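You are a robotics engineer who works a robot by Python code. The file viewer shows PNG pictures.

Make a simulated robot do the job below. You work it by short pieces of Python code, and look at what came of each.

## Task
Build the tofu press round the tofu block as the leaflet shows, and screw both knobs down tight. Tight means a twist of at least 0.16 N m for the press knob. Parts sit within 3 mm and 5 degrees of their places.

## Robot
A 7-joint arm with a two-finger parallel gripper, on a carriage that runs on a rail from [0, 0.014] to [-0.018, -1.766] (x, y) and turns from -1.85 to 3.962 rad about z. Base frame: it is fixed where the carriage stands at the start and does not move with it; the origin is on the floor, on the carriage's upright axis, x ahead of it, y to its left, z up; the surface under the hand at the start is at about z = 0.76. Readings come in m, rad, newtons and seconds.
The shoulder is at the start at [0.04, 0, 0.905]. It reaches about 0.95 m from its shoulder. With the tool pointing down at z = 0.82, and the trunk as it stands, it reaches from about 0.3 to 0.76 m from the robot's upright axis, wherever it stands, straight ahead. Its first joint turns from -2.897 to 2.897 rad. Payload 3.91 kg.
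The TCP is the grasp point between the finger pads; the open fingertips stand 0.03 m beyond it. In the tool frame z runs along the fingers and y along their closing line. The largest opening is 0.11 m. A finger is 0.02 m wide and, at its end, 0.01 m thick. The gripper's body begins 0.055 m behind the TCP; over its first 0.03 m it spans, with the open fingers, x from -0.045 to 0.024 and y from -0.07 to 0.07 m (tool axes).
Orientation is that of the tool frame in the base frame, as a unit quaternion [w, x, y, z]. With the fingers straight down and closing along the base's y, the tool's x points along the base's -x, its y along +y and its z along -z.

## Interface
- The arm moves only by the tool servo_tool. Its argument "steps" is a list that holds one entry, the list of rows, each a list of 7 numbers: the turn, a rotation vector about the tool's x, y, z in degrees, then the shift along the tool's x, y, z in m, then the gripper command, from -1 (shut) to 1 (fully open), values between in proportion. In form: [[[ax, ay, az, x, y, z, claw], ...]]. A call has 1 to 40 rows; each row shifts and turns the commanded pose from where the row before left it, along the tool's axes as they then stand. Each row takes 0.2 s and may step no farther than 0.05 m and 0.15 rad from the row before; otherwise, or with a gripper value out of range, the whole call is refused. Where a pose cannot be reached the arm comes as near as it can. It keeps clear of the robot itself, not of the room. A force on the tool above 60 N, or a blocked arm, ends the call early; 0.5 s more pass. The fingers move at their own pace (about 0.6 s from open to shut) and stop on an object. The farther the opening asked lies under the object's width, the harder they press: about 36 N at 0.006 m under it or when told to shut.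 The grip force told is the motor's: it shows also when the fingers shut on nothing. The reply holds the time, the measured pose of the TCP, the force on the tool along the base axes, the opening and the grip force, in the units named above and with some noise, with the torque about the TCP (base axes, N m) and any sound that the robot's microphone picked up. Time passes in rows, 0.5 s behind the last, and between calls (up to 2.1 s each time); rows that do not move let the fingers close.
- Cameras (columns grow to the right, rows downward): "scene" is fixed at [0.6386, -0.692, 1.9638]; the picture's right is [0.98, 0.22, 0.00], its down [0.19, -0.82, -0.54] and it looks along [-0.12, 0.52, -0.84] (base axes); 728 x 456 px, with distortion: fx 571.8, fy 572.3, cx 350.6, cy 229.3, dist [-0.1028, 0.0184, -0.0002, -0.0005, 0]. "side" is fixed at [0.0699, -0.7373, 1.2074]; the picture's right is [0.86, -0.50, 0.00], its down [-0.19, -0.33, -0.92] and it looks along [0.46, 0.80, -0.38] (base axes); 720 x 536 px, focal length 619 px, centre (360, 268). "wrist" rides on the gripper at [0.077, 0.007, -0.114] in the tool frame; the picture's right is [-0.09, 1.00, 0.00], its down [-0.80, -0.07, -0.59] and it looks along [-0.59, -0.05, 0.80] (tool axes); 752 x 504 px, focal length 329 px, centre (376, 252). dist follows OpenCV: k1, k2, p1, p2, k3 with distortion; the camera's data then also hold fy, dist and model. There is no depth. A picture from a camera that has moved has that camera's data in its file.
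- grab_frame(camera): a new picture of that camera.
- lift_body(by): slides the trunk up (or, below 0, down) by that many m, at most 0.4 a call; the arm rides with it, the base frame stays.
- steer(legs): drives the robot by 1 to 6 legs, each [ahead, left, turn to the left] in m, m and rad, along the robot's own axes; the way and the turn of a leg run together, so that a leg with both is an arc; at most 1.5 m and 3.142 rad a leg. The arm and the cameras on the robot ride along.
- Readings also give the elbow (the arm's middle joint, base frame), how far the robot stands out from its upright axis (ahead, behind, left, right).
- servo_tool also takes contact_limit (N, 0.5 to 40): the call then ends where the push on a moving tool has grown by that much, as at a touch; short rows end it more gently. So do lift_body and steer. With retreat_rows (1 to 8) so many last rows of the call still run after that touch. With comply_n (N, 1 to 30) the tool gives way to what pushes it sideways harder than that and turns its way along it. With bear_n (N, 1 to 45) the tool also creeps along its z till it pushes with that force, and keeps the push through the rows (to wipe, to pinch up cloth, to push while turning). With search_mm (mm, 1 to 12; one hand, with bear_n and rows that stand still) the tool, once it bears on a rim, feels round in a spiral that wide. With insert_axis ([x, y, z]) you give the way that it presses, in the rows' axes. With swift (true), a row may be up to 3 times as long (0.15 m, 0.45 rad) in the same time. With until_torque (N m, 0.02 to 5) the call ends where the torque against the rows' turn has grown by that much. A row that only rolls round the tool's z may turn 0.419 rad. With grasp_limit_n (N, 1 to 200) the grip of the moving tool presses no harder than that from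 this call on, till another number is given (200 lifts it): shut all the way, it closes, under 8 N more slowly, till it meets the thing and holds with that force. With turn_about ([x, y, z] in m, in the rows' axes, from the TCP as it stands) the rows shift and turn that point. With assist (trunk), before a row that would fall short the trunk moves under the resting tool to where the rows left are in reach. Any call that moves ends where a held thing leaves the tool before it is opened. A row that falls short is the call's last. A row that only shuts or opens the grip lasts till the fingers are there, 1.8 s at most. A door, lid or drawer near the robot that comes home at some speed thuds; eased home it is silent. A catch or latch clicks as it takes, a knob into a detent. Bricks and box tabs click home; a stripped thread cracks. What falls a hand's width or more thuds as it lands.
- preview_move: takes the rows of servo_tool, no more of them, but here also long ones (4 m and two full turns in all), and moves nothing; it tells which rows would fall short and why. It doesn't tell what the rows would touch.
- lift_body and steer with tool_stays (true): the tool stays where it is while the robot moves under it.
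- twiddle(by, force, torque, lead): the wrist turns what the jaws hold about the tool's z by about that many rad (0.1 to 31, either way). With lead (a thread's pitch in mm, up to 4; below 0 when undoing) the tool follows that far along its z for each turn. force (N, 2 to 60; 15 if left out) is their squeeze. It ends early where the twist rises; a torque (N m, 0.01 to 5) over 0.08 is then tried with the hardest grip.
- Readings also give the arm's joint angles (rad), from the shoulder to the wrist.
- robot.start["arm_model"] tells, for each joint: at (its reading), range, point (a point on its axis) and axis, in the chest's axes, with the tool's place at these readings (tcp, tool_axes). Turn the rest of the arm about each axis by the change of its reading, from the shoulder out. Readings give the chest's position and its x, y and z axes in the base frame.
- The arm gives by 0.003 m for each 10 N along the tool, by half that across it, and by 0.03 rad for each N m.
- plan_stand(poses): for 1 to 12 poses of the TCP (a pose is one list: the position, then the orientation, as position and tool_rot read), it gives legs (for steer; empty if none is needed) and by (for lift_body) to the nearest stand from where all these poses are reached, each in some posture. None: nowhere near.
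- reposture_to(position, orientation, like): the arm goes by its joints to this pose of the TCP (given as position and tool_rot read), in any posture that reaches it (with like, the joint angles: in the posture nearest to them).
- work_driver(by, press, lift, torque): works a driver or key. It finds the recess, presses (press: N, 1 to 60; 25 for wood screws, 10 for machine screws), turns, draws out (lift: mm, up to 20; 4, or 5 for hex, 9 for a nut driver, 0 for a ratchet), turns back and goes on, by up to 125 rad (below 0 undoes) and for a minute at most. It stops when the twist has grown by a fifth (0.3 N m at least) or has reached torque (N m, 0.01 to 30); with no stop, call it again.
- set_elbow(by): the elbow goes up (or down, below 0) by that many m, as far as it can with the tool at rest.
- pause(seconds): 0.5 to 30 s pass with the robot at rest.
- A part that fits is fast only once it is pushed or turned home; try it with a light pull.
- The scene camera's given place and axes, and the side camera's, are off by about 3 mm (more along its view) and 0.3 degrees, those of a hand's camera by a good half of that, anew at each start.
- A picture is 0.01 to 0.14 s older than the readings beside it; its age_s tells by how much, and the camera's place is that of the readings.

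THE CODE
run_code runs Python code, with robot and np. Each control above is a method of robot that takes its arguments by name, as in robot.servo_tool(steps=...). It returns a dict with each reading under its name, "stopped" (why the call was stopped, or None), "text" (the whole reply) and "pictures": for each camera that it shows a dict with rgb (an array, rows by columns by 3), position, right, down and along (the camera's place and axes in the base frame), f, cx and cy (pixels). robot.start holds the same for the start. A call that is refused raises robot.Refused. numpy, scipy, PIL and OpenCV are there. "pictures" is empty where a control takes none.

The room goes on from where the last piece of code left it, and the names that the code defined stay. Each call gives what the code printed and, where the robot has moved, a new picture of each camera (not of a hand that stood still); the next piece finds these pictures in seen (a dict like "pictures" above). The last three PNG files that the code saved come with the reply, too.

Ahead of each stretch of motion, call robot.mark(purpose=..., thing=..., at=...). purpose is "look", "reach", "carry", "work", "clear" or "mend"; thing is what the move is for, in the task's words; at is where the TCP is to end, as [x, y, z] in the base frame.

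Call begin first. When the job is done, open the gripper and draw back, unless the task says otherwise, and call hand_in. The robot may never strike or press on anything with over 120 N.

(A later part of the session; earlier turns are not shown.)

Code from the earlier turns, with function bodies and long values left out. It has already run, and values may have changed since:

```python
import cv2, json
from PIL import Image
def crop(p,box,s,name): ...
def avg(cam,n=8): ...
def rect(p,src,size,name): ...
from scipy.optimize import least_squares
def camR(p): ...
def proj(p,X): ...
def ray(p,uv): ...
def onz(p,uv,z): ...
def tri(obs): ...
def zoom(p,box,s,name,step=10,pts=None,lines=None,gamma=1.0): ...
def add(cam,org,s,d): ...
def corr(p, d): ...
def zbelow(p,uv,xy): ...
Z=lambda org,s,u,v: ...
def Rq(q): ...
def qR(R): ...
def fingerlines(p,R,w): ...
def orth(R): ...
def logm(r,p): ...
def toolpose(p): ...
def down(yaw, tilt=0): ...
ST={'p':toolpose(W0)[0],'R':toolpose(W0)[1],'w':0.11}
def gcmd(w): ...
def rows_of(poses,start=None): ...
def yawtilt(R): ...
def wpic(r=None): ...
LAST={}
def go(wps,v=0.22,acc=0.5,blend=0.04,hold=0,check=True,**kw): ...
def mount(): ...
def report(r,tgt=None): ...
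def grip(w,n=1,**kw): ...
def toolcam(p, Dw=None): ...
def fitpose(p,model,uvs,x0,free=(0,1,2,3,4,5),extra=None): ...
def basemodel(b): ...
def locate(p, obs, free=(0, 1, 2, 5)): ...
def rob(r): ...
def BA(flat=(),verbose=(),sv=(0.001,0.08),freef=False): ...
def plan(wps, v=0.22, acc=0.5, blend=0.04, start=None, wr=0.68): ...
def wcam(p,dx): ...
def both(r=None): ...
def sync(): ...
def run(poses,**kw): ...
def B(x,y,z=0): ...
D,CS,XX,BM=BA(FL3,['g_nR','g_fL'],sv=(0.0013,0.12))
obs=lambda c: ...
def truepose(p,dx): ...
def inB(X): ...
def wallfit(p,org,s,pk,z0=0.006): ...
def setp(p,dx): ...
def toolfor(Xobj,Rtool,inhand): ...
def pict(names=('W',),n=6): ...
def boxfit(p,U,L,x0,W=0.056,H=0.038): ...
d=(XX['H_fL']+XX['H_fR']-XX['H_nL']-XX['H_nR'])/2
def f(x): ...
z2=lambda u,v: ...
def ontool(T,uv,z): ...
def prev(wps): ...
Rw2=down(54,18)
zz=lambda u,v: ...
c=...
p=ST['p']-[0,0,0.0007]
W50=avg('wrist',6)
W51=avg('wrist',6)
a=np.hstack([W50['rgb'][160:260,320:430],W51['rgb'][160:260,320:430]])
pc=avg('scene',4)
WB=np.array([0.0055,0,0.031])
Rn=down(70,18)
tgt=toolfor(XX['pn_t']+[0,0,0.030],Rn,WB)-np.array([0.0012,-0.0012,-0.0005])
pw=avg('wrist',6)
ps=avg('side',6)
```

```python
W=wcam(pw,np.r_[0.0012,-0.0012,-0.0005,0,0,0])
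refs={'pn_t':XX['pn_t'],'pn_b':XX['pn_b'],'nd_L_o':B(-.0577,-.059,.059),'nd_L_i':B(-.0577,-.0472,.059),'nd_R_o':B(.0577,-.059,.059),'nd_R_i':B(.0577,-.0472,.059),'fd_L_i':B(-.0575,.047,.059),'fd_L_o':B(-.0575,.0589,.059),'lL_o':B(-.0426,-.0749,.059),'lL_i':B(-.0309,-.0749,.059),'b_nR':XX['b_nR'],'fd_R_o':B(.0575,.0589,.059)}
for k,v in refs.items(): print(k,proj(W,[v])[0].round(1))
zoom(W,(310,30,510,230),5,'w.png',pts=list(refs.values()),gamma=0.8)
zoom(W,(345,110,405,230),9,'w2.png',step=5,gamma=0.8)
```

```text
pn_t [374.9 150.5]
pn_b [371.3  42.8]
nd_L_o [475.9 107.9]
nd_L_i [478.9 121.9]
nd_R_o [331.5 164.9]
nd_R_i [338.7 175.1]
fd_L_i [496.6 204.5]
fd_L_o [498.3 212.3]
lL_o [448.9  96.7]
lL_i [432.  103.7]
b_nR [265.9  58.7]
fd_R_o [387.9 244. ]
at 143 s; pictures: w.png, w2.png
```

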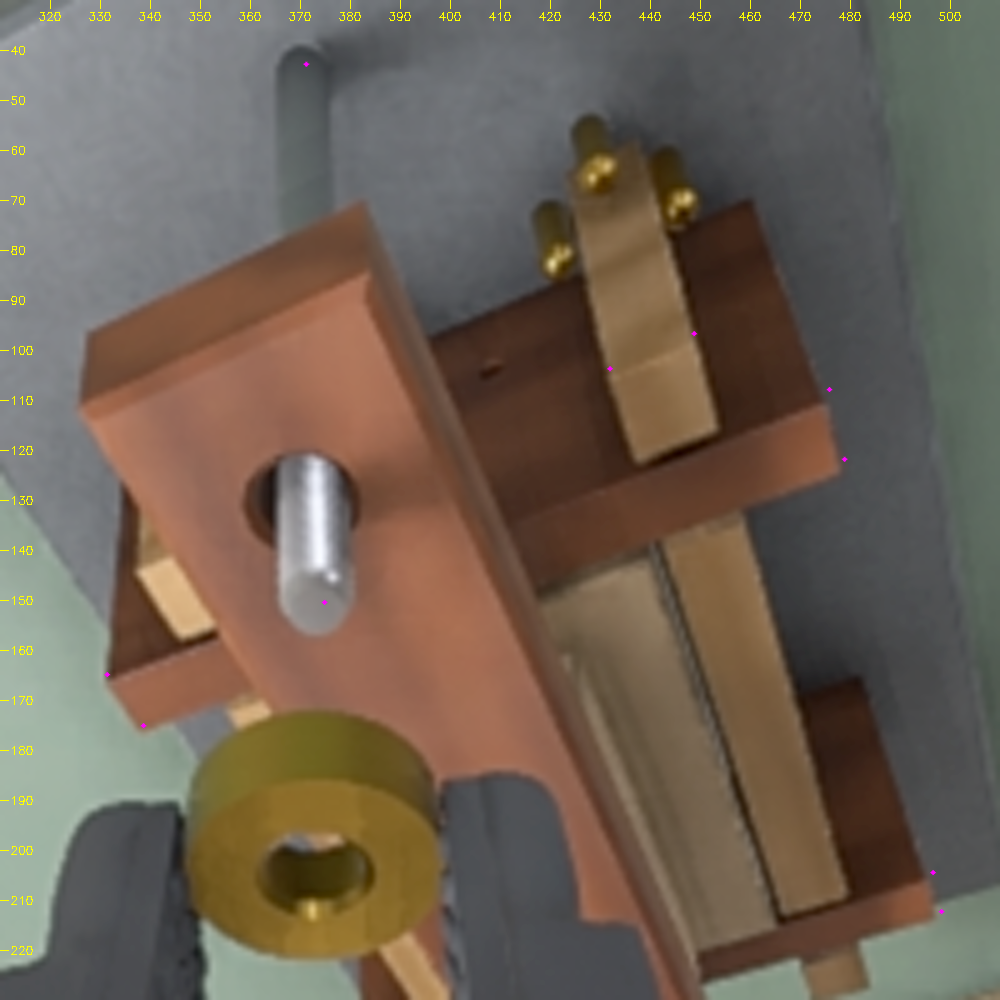

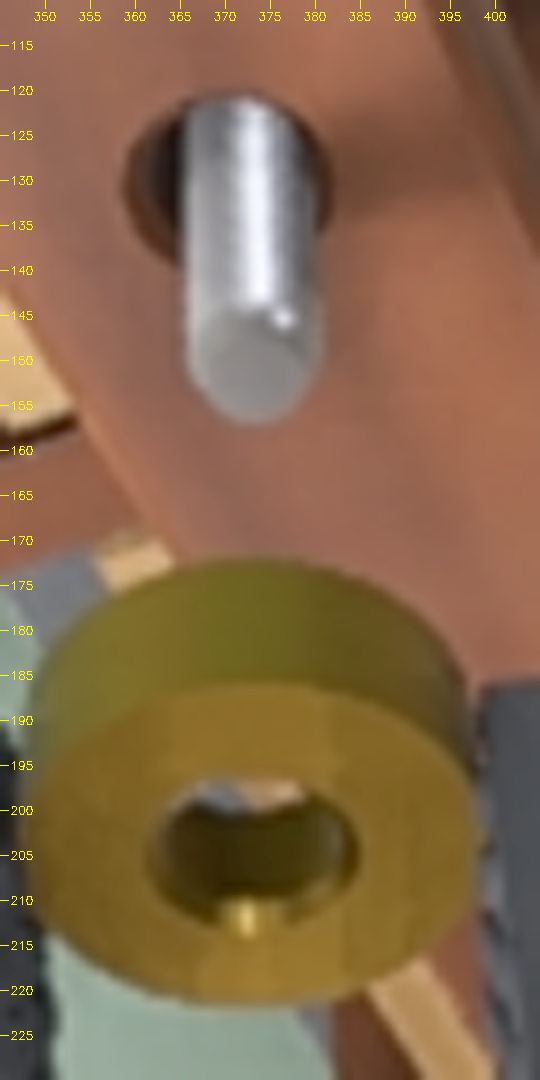

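```python
obs=[(refs['pn_t'],(373.2,150.8)),(refs['pn_t'],(373.2,150.8)),(refs['pn_b'],(370.7,43.0)),(refs['nd_R_o'],(331.2,165.5)),(refs['nd_R_i'],(338,176.2)),(refs['fd_L_i'],(496,205.5)),(refs['fd_L_o'],(497.3,213.2)),(refs['lL_i'],(432,104.8)),(refs['lL_o'],(448.8,97.5)),(refs['b_nR'],(265.3,59))]
dx=locate(pw,obs[:-1])
W=wcam(pw,dx);tp,tR=truepose(pw,dx)
print('post by ray',onz(W,(373.2,150.8),0.9192).round(4))
T=toolcam(pw)
def circ(c,n,r,N=72):
    n=np.array(n,float)/np.linalg.norm(n);a=np.cross(n,[0.3,1,0.1]);a/=np.linalg.norm(a);b=np.cross(n,a)
    t=np.linspace(0,2*np.pi,N,endpoint=False);return np.array(c)+r*(np.outer(np.cos(t),a)+np.outer(np.sin(t),b))
def f(x):
    n=np.array([x[3],x[4],1.]);n/=np.linalg.norm(n)
    u=proj(T,circ(x[:3],n,0.012,360));ub=proj(T,circ(x[:3]+n*0.008,n,0.012,360))
    return [u[:,0].min()-347.3,u[:,0].max()-398.3,u[:,1].min()-185.8,u[:,1].max()-222,ub[:,1].min()-172.0,(x[4])*30]
s=least_squares(f,[0.003,0,0.0235,0.32,0],x_scale=[.001]*3+[.02]*2);print(s.x.round(4),np.round(s.fun,2))
n=np.array([s.x[3],s.x[4],1.]);n/=np.linalg.norm(n)
print('axis world',tR.apply(n).round(3),'bottom tool',(s.x[:3]+n*0.008).round(4),'world',(tp+tR.apply(s.x[:3]+n*0.008)).round(4), 'post',XX['pn_t'].round(4))
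S=corr(ps,D['S'])
print(proj(S,[XX['pn_t'],tp+tR.apply(s.x[:3]),tp+tR.apply(s.x[:3]+n*0.008)]).round(1))
zoom(ps,(315,210,355,270),14,'s.png',step=5)
```

```text
locate d= [ 0.5 -0.6 -1.1] [-0.15 -0.09  0.06] rms 0.37 -> [ 0.4204 -0.0741  0.9805] [70.87 -6.37 16.6 ]
post by ray [ 0.4209 -0.0711  0.9192]
[ 2.600e-03 -3.000e-04  2.530e-02  3.234e-01 -7.000e-04] [-0.44  0.44 -0.53 -0.35  0.86 -0.02]
axis world [ 0.006 -0.005 -1.   ] bottom tool [ 0.0051 -0.0003  0.0329] world [ 0.4226 -0.0694  0.9476] post [ 0.4208 -0.071   0.9192]
[[335.  250.3]
 [335.2 223.1]
 [335.3 229. ]]
at 143 s; pictures: s.png
```

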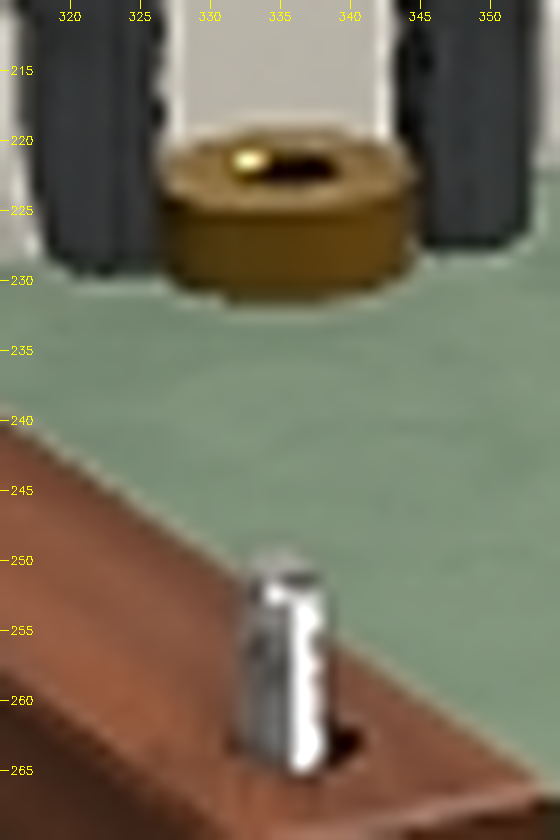

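```python
setp(pw,dx)
p0=ST['p'].copy()
r=go([(p0+[-0.0012,-0.0009,-0.0265],Rn,None)],v=0.08,acc=0.3,hold=2)
pw=avg('wrist',6);ps=avg('side',6)
zoom(pw,(310,30,510,230),5,'w.png',gamma=0.8)
zoom(pw,(340,140,405,230),11,'w2.png',step=5,gamma=0.7)
zoom(ps,(315,225,355,275),14,'s.png',step=5)
```

```text
t=144.0 stop=None p=[ 0.4172 -0.0756  0.954 ] rd=[ 1.1  1.4 -0.1] ypr=[70.62 -5.7  17.06] F=[0.0, 0.2, 0.5] T=[0.0, 0.01, 0.02] w=0.0229 g=20.0 err=[-2.  -0.7 -0. ] rerr=[ 0.11  0.43 -0.17]
    mean force: [0.27, 0.02, -0.18] | joint angles: [0.12, 0.07, 0.567, 1.995, 0.243, 0.88, -0.909] | joints allow a turn about the tool's z of: [3.84, -2.094]
at 144 s; pictures: scene, wrist, side, w.png, w2.png, s.png
```

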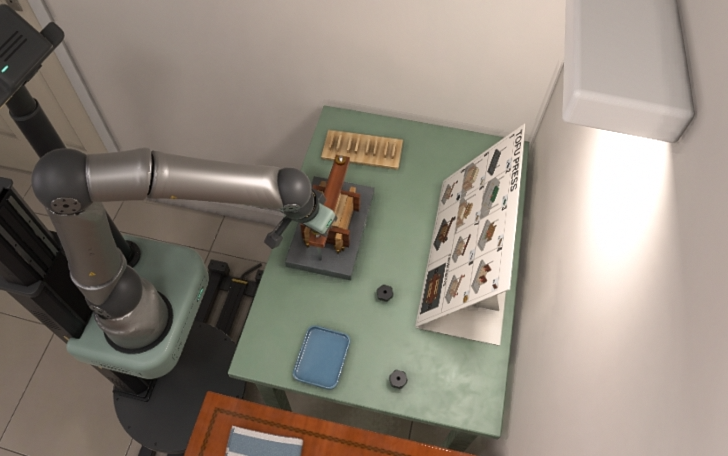

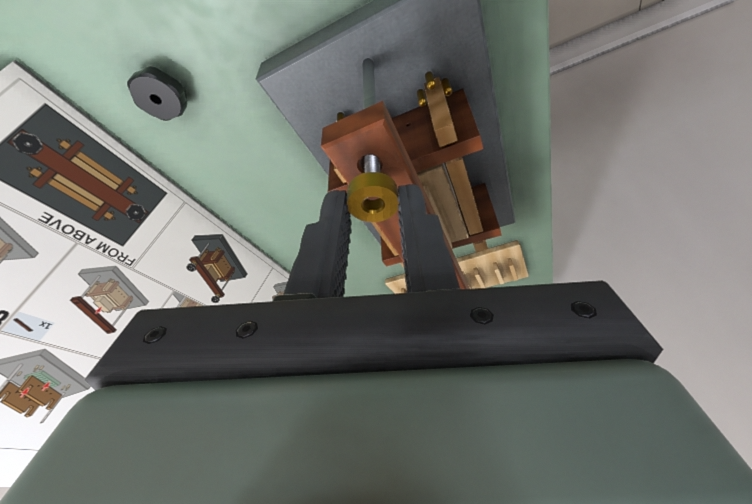

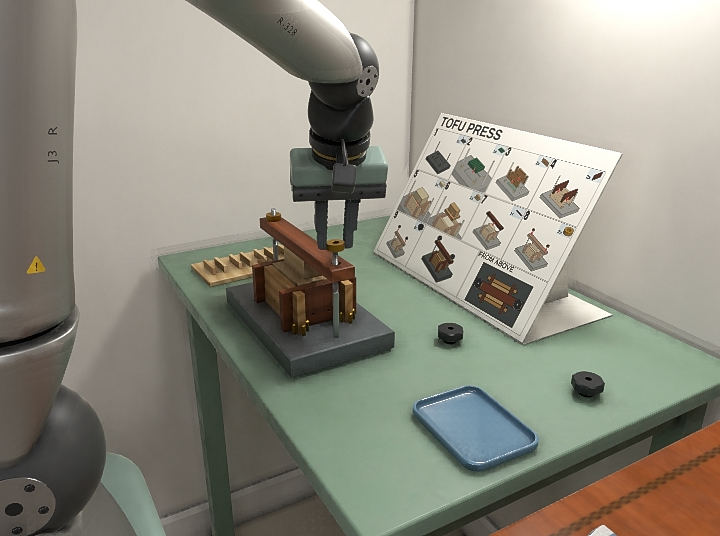

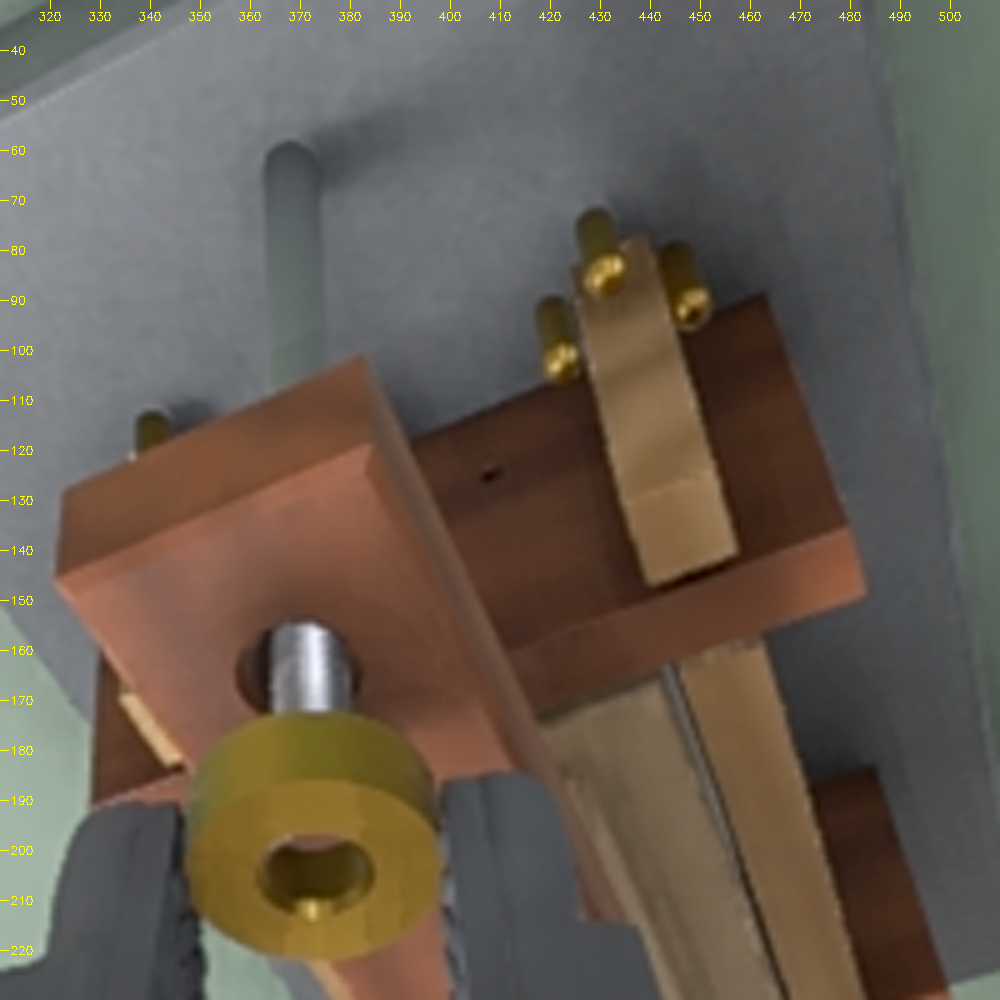

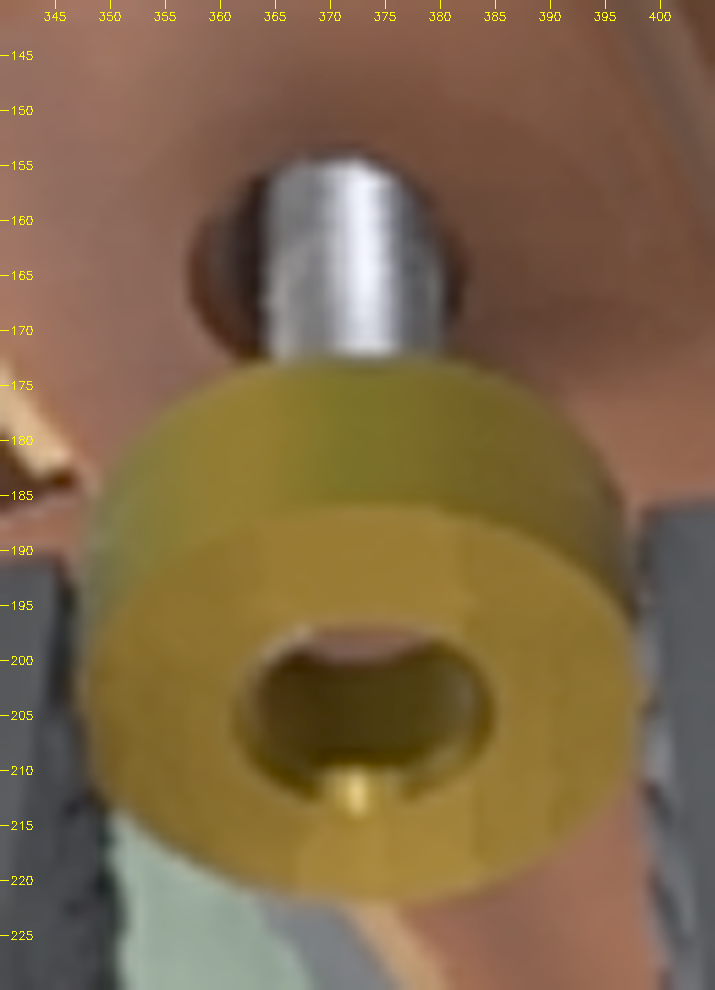

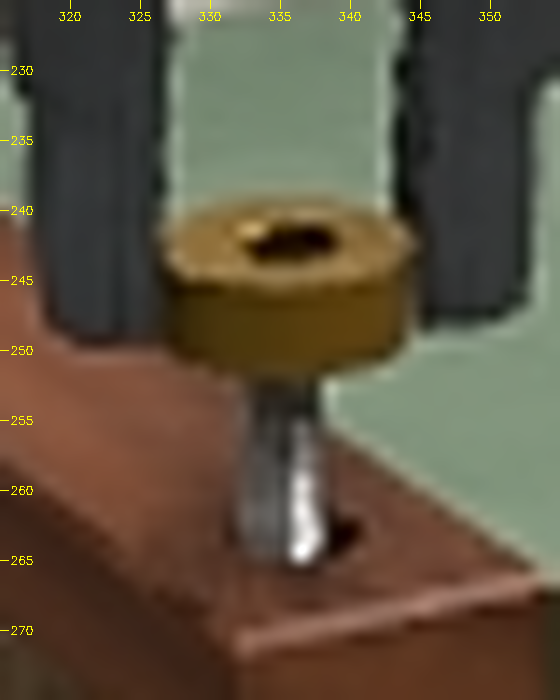

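```python
obs=[(refs['pn_b'],(368.3,62.2)),(refs['nd_R_o'],(328,191.7)),(refs['lL_i'],(434.6,130.5)),(refs['lL_o'],(452.5,123.3)),(XX['g_nLe'],(430.7,85.3))]
dx=locate(pw,obs[:4]);tp,tR=truepose(pw,dx)
b=tp+tR.apply([0.0055,-0.0003,0.032]);print('bottom',b.round(4),'off',((b-XX['pn_t'])*1000).round(1))
off=b-XX['pn_t']
if np.hypot(*off[:2])<0.0015:
    p0=ST['p'].copy()
    r=go([(p0+[0,0,-(b[2]-0.9013)],Rn,None)],v=0.025,acc=0.3,hold=2,contact_limit=4)
    pw=avg('wrist',6);ps=avg('side',6)
    zoom(pw,(310,110,440,250),6,'w2.png',step=10,gamma=0.7)
    zoom(ps,(255,195,365,295),8,'s.png',step=10)
```

```text
locate d= [ 2.8 -0.5 -1.4] [ 0.05 -0.03 -0.02] rms 0.41 -> [ 0.42   -0.0761  0.9525] [70.61 -5.73 17.11]
bottom [ 0.4217 -0.0718  0.9204] off [ 0.8 -0.8  1.2]
t=145.2 stop=stopped in row 3: the force on the tool changed by as much as was asked; the commanded pose now lies on the row's line, as far along as the tool got p=[ 0.418  -0.0756  0.9505] rd=[0.6 0.2 0.8] ypr=[70.67 -5.78 16.95] F=[0.4, -0.5, -1.1] T=[-0.05, -0.02, 0.02] w=0.0229 g=19.5 err=[-1.2 -0.6 15.7] rerr=[-0.01  0.35 -0.14]
    joint angles: [0.119, 0.073, 0.567, 2.002, 0.241, 0.869, -0.908] | joints allow a turn about the tool's z of: [3.84, -2.094] | stopped in row 3: the force on the tool changed by as much as was asked; the commanded pose now lies on the row's line, as far along as the tool got
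at 145 s; pictures: scene, wrist, side, w2.png, s.png
```

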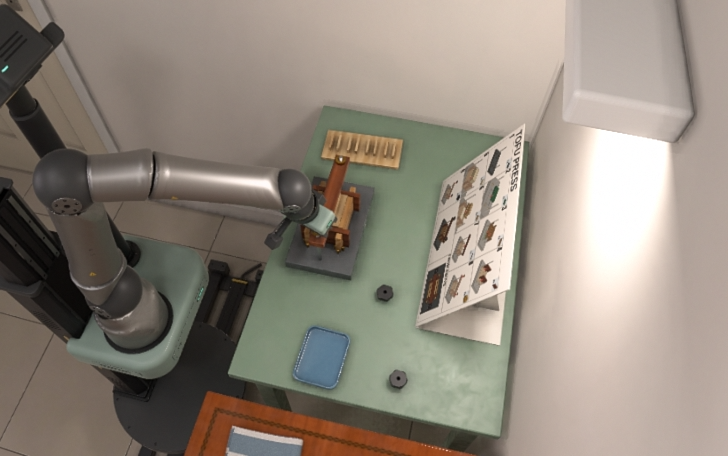

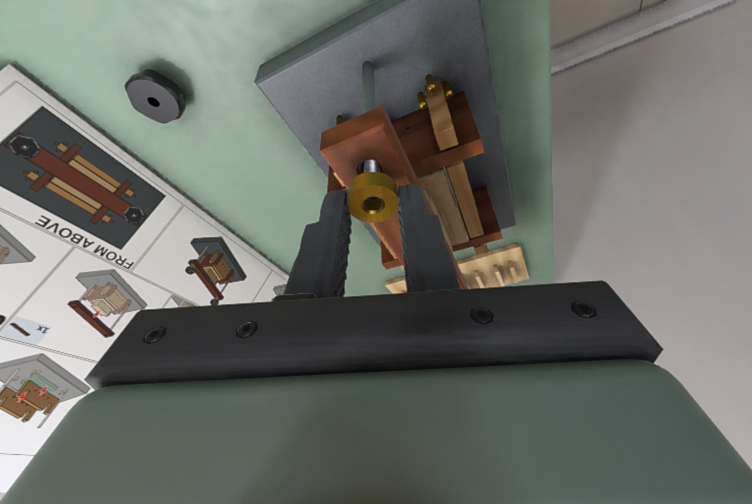

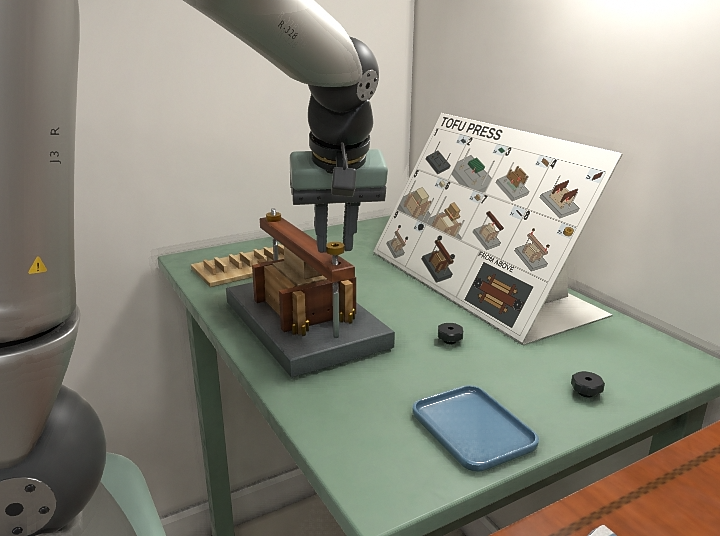

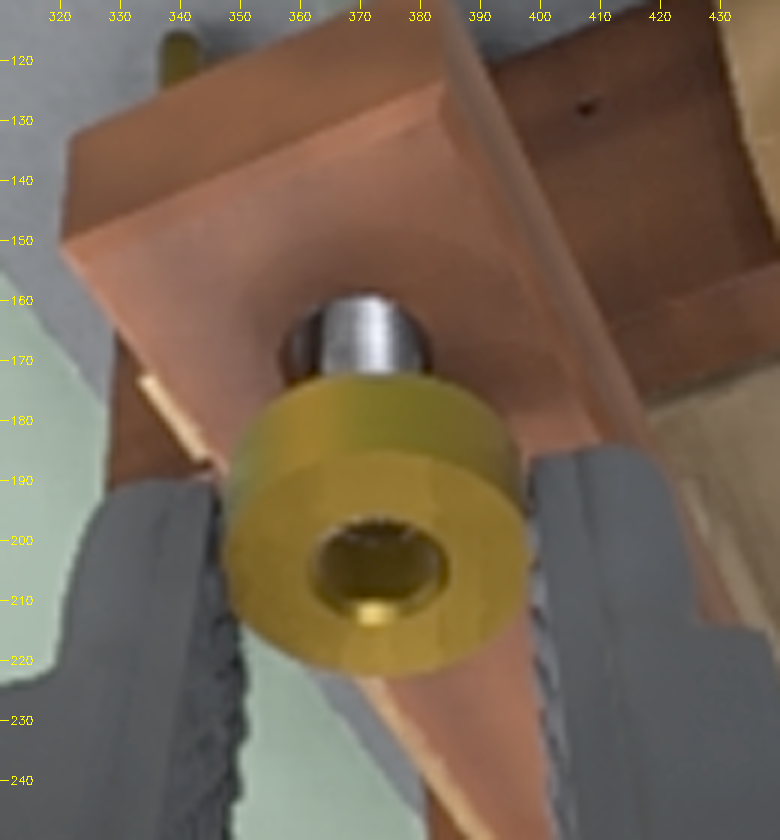

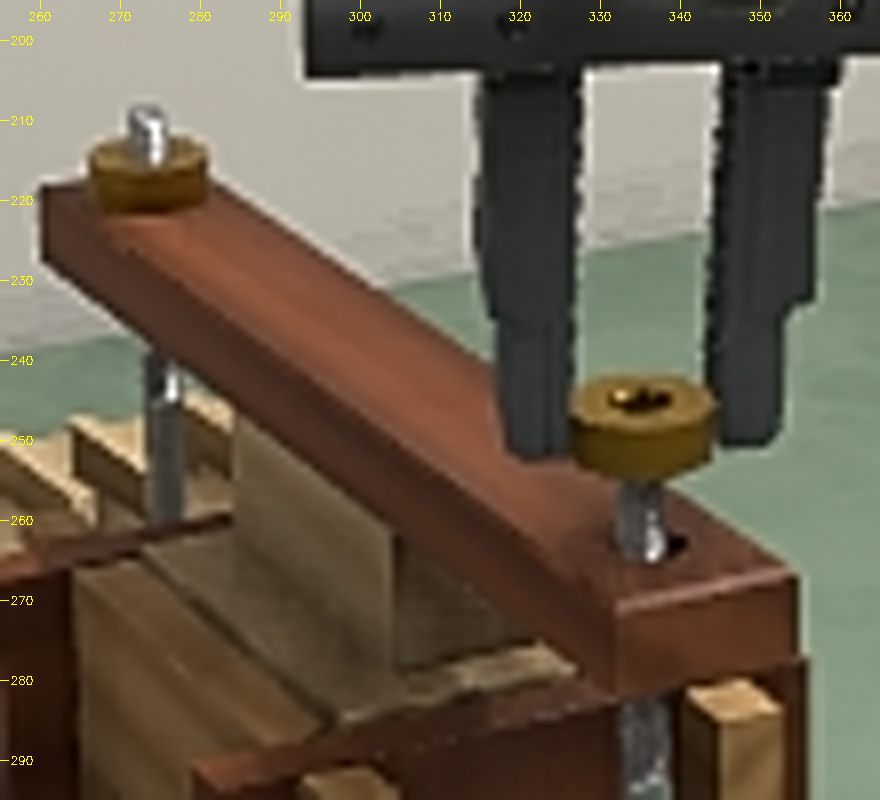

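```python
p0=ST['p'].copy()
r=go([(p0+[-0.0002,0.0,-0.0155],ST['R'],None)],v=0.02,acc=0.3,hold=2,contact_limit=7)
pw=avg('wrist',6);ps=avg('side',6)
zoom(pw,(310,110,440,250),6,'w2.png',step=10,gamma=0.7)
zoom(ps,(255,195,365,295),8,'s.png',step=10)
```

```text
t=146.8 stop=None p=[ 0.418  -0.0748  0.9373] rd=[ 0.5  0.7 -1.3] ypr=[70.96 -5.83 17.48] F=[1.6, 4.8, 0.8] T=[0.14, -0.03, -0.01] w=0.023 g=20.0 err=[-0.1  0.7  1.9] rerr=[ 0.5  -0.13  0.25]
    mean force: [1.81, 4.98, 1.45] | joint angles: [0.117, 0.087, 0.567, 2.032, 0.248, 0.822, -0.925] | joints allow a turn about the tool's z of: [3.84, -2.094]
at 147 s; pictures: scene, wrist, side, w2.png, s.png
```

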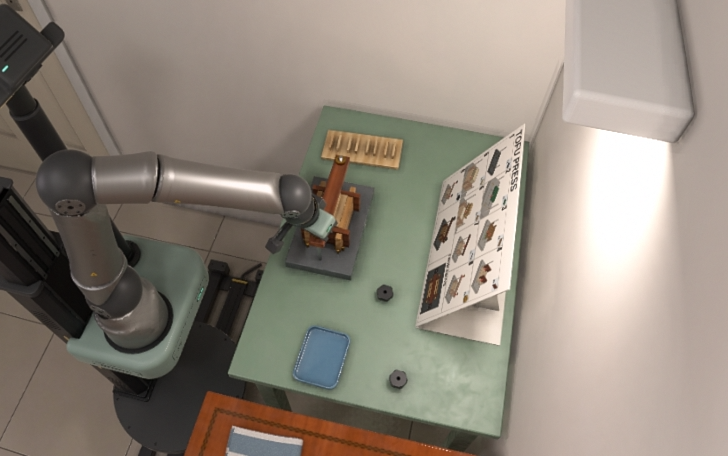

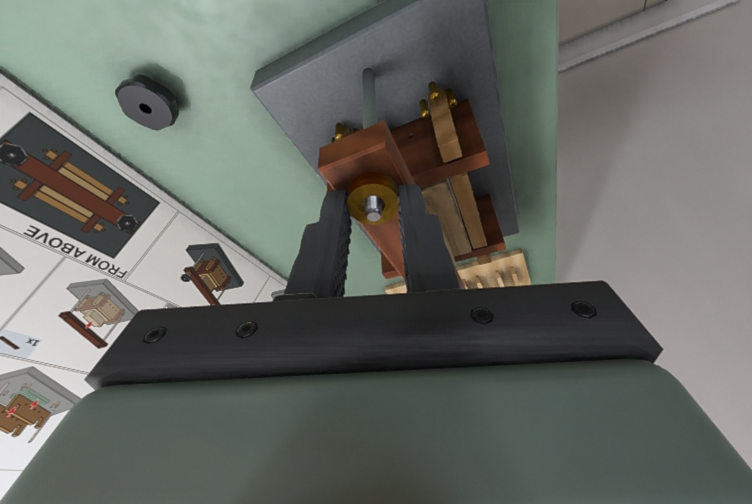

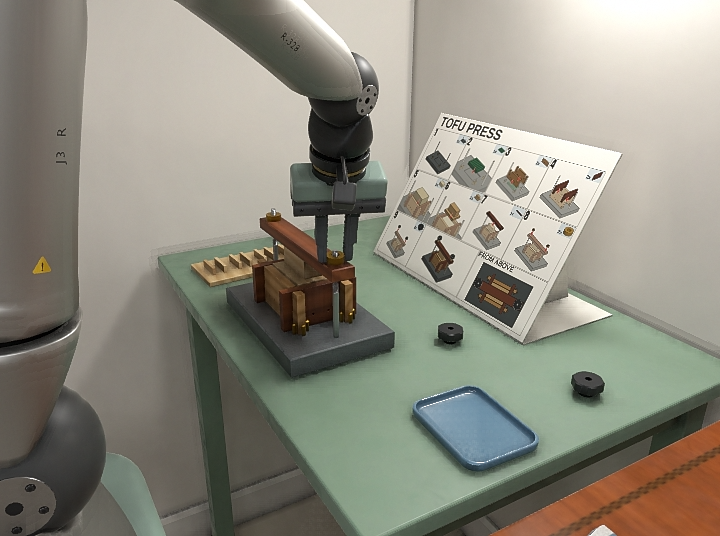

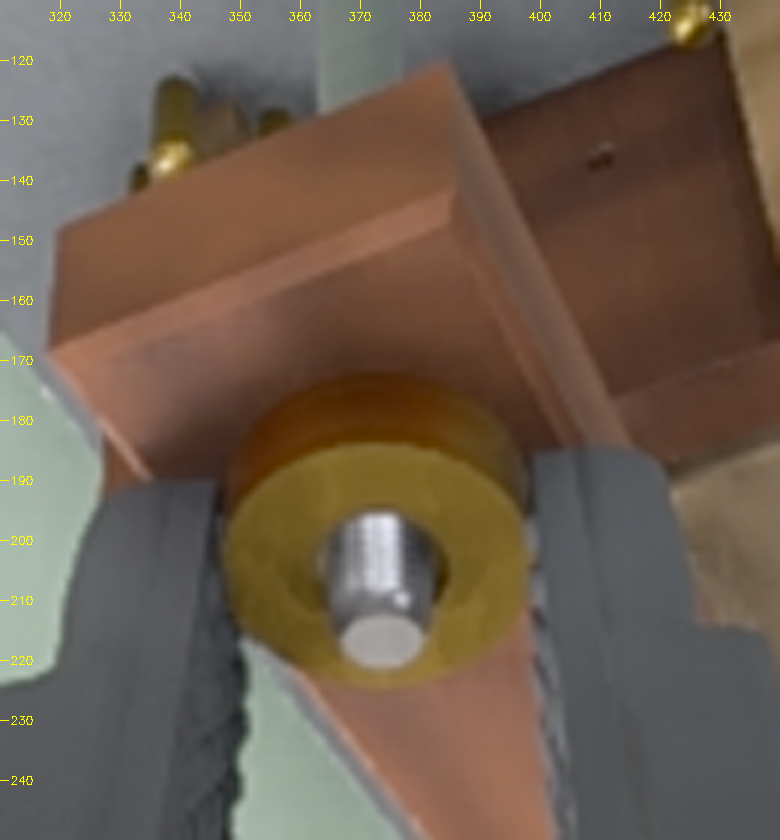

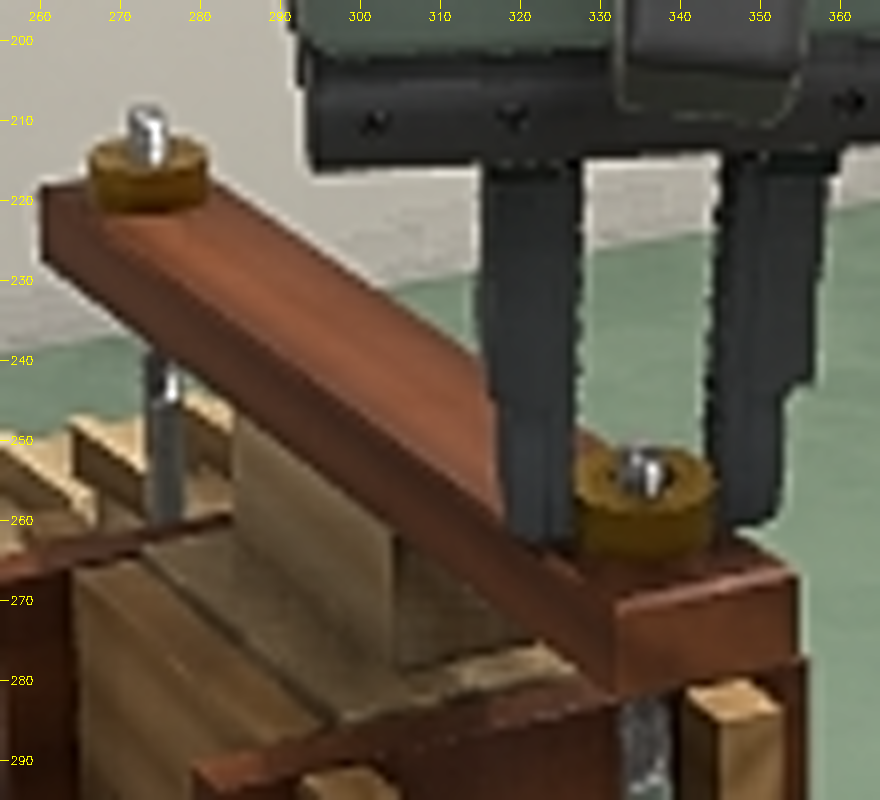

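```python
pw=avg('wrist',12);ps=avg('side',12);pc=avg('scene',12)
zoom(pw,(105,62,195,142),10,'w2.png',step=10,gamma=0.55)
zoom(ps,(425,310,475,355),16,'s.png',step=5,gamma=0.55)
zoom(ps,(560,362,615,410),16,'s2.png',step=5,gamma=0.55)
```

```text
at 147 s; pictures: w2.png, s.png, s2.png
```

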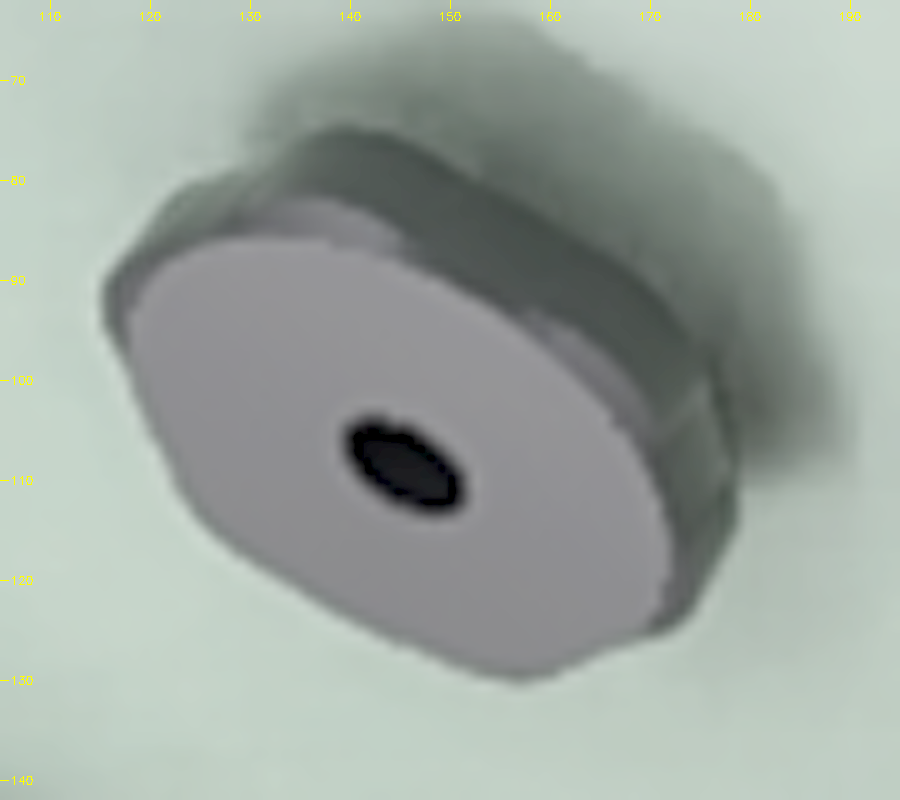

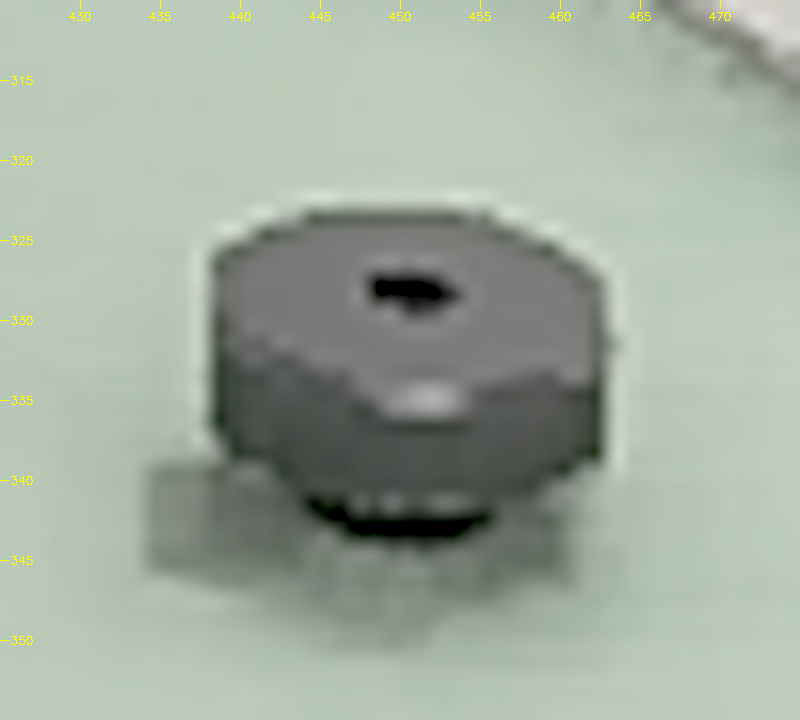

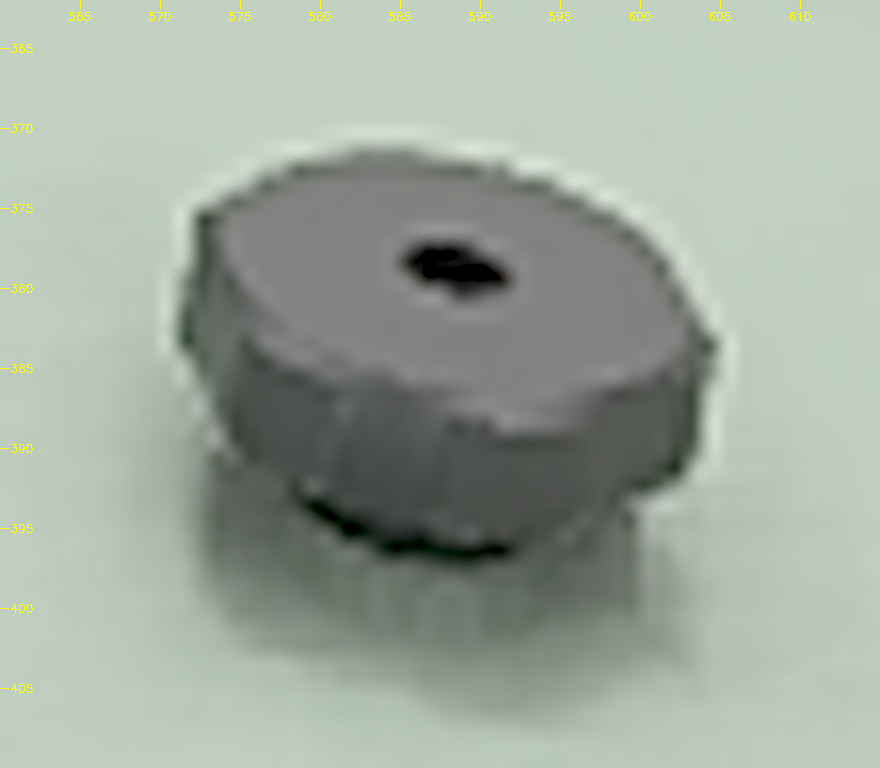

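```python
def rect(cam,c,z,half=0.028,N=560,gamma=0.55):
    g=np.linspace(-half,half,N)
    X,Y=np.meshgrid(c[0]+g,c[1]-g);P=np.c_[X.ravel(),Y.ravel(),np.full(X.size,z)]
    U=proj(cam,P).astype(np.float32)-0.5
    im=cv2.remap(cam['rgb'],U[:,0].reshape(N,N),U[:,1].reshape(N,N),cv2.INTER_CUBIC)
    im=(255*(im/255.)**gamma).astype(np.uint8)
    s=N/(2*half)
    for rr in (0.004,0.016,0.018,0.020): cv2.circle(im,(N//2,N//2),int(rr*s),(255,255,0),1)
    for a in range(0,360,30):
        u=np.array([np.cos(np.radians(a)),-np.sin(np.radians(a))])
        cv2.line(im,tuple((N/2+u*0.022*s).astype(int)),tuple((N/2+u*0.024*s).astype(int)),(255,0,0),1);cv2.putText(im,str(a),tuple((N/2+u*0.0255*s+[-12,4]).astype(int)),0,0.4,(255,0,0),1)
    return im
W=wcam(pw,np.r_[0.002,-0.0005,-0.0012,0,0,0]);S=corr(ps,D['S']);C=corr(pc,D['C'])
k=onz(W,(145.5,108.5),0.7812);print(k, onz(S,(450.7,328.1),0.7812), onz(S,(588.4,378.7),0.7812))
print(tri([W,S],[(145.5,108.5),(450.7,328.1)]) if True else '')
a=rect(W,k,0.7812);b=rect(C,XX['K1'],0.7812);c=rect(C,XX['K2'],0.7812);d=rect(S,onz(S,(588.4,378.7),0.7812),0.7812)
Image.fromarray(np.vstack([np.hstack([a,b]),np.hstack([c,d])])).save('k.png')
```

```text
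[ 0.58513547 -0.11474814  0.7812    ] [ 0.585122   -0.11553293  0.7812    ] [ 0.65127443 -0.3086474   0.7812    ]
Traceback (most recent call last):
  File "code98", line 15, in <module>
    print(tri([W,S],[(145.5,108.5),(450.7,328.1)]) if True else '')
          ~~~^^^^^^^^^^^^^^^^^^^^^^^^^^^^^^^^^^^^^
TypeError: tri() takes 1 positional argument but 2 were given
at 147 s; pictures: none, as the robot has not moved
```

```python
a=rect(W,k,0.7812);b=rect(C,XX['K1'],0.7812);c=rect(C,XX['K2'],0.7812);d=rect(S,onz(S,(588.4,378.7),0.7812),0.7812)
Image.fromarray(np.vstack([np.hstack([a,b]),np.hstack([c,d])])).save('k.png')
```

```text
at 147 s; pictures: k.png
```

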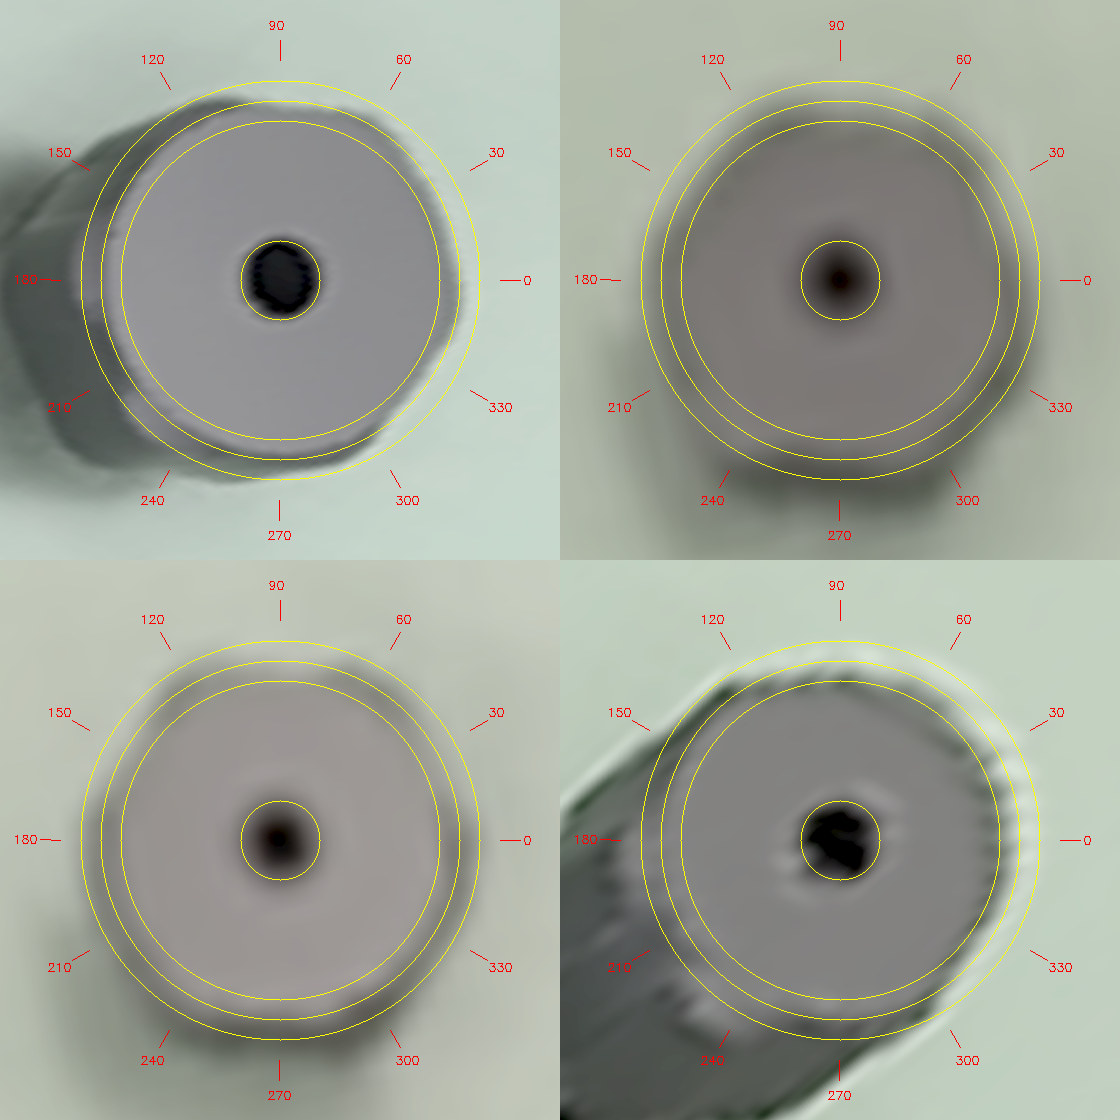

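```python
robot.mark(purpose='clear',thing='second washer',at=[0.42,-0.08,0.975])
p0=ST['p'].copy();R0=ST['R']
r=run([(p0,R0,0.054),(p0+[0,0,0.002],R0,0.054)])
K1=np.array([0.5851,-0.1152,0.7812])
Rk=down(55,0)
robot.mark(purpose='reach',thing='first knob',at=[0.585,-0.115,0.795])
r=go([(p0+[0.002,-0.004,0.045],down(68,15),None),((0.55,-0.112,0.965),down(58,4),None),(np.r_[K1[:2]-[0.0012,-0.0008],0.90],Rk,None),(np.r_[K1[:2]-[0.0012,-0.0008],0.828],Rk,None)],v=0.2,acc=0.45,blend=0.035,hold=2)
pw=avg('wrist',6);ps=avg('side',6)
zoom(pw,(290,110,460,260),6,'w2.png',step=10,gamma=0.6)
zoom(ps,(255,195,365,295),8,'s.png',step=10)
```

```text
t=148.3 stop=None p=[ 0.4187 -0.0751  0.9402] rd=[-0.4 -0.5 -2. ] ypr=[70.86 -5.92 17.55] F=[-0.8, 0.1, 0.2] T=[-0.01, -0.02, 0.02] w=0.0539 g=0.1 err=[0.6 0.4 2.8] rerr=[ 0.59 -0.19  0.13]
    joint angles: [0.119, 0.086, 0.567, 2.028, 0.25, 0.827, -0.929] | joints allow a turn about the tool's z of: [3.84, -2.094]
t=151.0 stop=None p=[ 0.5826 -0.1113  0.8264] rd=[ 0.1 -0.1  0.6] ypr=[ 5.543e+01 -2.000e-02  3.700e-01] F=[0.4, 0.1, 1.0] T=[0.0, -0.01, 0.01] w=0.0539 g=0.2 err=[-1.3  3.1 -1.6] rerr=[ 0.37 -0.02  0.43]
    mean force: [-0.41, 0.07, -0.45] | joint angles: [-0.075, 0.651, 0.372, 1.515, -0.255, 1.019, -0.456] | joints allow a turn about the tool's z of: [4.363, -2.967]
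at 151 s; pictures: scene, wrist, side, w2.png, s.png
```

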